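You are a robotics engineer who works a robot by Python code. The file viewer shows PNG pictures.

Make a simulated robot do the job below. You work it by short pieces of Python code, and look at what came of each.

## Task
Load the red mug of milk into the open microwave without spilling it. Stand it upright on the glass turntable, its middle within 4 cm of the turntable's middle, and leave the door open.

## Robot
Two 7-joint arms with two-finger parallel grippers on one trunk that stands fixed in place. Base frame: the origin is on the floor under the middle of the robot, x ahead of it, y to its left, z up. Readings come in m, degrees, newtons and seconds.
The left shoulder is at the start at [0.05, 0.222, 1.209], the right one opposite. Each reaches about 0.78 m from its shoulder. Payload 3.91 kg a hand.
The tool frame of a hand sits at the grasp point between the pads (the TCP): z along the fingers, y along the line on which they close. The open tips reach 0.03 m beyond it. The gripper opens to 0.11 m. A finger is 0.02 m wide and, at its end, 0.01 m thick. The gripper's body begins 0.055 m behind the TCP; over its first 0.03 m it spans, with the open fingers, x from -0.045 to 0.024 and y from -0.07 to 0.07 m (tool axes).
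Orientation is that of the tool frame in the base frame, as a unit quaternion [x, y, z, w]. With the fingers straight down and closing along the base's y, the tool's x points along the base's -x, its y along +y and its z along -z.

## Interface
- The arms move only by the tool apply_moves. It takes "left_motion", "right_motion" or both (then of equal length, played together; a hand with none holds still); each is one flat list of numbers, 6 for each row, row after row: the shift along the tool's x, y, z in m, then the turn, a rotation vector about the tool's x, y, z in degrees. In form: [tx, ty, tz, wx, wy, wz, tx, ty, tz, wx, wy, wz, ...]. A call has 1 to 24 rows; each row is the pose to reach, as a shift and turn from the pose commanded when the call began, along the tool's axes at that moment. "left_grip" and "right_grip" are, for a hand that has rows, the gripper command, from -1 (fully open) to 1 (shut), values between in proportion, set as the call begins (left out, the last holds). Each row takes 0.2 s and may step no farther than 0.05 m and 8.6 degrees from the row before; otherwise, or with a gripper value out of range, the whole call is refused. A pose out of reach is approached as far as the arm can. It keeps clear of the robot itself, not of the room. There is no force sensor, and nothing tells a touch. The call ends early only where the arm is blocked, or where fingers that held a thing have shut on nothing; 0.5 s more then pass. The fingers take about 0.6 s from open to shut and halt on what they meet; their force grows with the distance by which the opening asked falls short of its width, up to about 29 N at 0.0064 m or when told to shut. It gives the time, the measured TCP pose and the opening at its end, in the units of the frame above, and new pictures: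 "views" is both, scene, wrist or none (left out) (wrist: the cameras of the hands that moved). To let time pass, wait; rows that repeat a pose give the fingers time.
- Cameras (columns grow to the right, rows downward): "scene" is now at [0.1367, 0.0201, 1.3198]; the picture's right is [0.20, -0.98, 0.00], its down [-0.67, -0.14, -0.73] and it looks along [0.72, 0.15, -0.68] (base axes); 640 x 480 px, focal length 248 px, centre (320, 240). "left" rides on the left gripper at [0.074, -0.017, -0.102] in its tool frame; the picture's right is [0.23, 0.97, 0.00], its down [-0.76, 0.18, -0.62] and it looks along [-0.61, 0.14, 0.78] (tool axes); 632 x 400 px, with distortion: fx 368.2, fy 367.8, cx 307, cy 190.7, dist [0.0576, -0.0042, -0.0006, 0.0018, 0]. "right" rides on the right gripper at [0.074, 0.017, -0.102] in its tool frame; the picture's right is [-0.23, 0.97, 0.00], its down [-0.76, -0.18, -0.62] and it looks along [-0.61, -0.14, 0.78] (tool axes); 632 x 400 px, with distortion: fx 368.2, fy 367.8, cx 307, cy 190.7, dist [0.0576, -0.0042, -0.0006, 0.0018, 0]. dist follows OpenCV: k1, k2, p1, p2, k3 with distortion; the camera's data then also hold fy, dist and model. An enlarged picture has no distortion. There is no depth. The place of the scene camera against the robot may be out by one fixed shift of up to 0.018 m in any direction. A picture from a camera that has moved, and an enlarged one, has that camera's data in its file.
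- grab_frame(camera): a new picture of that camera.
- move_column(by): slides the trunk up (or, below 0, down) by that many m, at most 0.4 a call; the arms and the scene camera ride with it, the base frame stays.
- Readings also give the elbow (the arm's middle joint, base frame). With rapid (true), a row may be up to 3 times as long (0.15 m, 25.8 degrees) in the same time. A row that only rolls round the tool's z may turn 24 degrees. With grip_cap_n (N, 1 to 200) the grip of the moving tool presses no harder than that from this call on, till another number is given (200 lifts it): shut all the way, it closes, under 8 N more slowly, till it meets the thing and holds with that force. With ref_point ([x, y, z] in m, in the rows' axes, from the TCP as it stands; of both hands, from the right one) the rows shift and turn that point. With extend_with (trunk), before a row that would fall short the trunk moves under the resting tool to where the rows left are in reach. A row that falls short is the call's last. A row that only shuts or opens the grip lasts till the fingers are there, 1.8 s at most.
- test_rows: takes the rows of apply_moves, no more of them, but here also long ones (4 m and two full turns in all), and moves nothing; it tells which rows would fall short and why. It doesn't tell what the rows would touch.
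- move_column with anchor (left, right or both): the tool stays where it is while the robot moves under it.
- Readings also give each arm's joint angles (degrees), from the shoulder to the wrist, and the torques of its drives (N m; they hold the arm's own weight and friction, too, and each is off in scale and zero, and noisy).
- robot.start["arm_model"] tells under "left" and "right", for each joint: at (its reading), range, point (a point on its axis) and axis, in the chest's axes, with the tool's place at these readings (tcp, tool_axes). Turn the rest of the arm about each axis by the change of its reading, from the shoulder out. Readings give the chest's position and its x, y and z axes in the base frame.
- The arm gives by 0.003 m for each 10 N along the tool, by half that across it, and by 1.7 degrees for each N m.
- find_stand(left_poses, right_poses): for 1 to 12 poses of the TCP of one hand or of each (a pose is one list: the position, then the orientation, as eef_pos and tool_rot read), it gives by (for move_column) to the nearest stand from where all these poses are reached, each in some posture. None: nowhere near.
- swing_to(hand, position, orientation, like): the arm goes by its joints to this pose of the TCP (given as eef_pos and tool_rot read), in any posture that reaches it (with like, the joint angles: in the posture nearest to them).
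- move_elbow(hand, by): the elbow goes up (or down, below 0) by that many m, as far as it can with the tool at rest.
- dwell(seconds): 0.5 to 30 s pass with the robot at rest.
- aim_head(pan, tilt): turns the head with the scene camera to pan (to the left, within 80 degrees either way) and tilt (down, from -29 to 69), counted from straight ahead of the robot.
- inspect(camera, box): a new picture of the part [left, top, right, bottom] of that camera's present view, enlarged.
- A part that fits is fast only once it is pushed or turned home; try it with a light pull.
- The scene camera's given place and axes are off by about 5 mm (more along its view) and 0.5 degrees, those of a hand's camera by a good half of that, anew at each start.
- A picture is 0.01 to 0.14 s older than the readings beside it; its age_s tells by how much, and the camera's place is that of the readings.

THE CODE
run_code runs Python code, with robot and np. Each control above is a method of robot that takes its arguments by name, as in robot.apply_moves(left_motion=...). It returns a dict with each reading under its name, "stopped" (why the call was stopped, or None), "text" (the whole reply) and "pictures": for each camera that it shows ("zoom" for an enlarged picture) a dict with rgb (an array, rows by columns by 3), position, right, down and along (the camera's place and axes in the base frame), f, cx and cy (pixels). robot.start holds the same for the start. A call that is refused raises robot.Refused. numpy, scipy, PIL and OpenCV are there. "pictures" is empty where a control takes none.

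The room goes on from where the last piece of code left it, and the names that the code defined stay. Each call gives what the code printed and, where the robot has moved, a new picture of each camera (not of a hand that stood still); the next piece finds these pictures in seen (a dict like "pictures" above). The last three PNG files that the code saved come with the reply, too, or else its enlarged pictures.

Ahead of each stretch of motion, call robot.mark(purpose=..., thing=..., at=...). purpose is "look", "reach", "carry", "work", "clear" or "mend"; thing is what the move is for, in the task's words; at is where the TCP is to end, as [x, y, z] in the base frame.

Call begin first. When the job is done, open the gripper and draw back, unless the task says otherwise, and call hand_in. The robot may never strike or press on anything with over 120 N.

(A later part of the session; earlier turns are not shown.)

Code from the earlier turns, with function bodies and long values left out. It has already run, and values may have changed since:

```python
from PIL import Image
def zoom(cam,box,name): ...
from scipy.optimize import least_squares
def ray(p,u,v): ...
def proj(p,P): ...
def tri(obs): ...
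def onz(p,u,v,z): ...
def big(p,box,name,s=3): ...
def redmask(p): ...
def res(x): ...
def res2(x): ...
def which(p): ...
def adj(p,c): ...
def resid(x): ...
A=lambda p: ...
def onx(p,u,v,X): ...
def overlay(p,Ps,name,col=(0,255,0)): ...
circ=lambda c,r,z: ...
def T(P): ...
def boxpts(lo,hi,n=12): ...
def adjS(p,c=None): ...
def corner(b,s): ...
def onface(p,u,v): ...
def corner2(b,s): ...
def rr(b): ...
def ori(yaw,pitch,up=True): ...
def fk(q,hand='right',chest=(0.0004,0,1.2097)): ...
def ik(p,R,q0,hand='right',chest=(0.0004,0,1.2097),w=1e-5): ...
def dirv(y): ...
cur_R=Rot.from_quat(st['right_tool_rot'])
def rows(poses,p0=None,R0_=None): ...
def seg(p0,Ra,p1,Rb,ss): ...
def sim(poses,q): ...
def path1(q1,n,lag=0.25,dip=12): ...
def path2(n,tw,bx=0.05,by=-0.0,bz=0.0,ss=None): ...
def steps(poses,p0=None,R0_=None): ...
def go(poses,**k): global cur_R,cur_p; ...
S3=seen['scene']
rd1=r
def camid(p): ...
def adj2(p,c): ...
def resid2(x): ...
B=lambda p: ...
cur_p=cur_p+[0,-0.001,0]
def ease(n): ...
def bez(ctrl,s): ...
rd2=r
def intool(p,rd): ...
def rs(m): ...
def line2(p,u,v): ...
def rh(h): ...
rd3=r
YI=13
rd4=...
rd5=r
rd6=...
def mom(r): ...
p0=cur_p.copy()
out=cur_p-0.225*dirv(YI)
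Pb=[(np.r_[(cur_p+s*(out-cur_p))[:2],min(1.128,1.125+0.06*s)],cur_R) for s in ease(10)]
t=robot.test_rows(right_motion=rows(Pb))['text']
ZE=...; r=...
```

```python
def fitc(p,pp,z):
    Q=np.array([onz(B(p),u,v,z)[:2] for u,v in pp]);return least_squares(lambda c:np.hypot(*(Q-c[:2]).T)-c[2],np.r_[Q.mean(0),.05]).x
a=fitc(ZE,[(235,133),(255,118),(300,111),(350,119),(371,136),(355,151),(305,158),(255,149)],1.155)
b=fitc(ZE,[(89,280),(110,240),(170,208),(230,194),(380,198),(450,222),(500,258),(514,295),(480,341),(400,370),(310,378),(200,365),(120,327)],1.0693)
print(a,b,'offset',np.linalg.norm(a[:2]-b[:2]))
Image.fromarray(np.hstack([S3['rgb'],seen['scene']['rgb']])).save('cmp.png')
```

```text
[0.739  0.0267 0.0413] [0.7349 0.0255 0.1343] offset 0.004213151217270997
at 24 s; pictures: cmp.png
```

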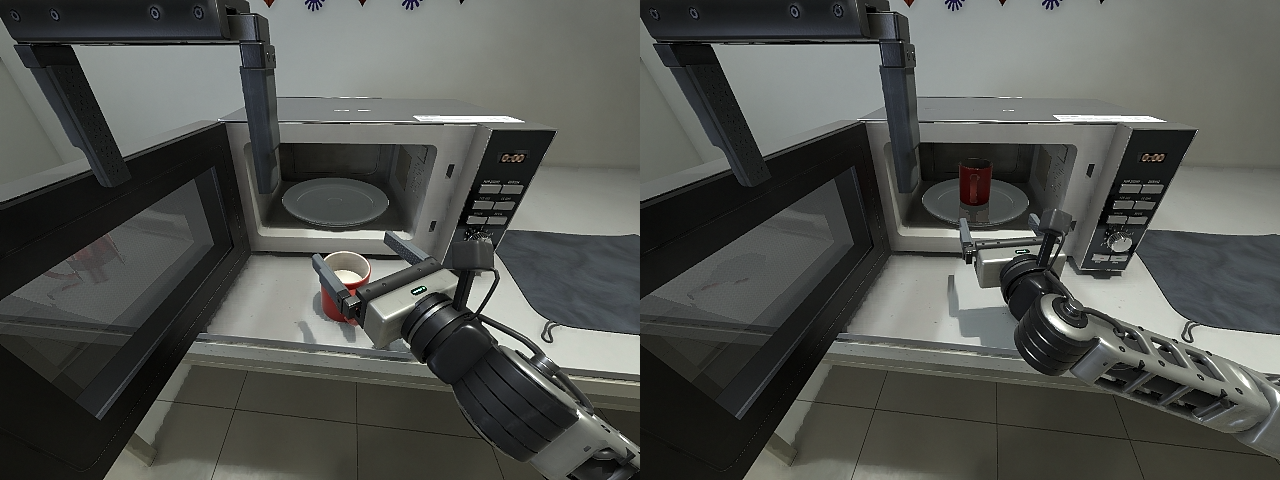

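Request:
hand_in()

```text
Handed in.
```

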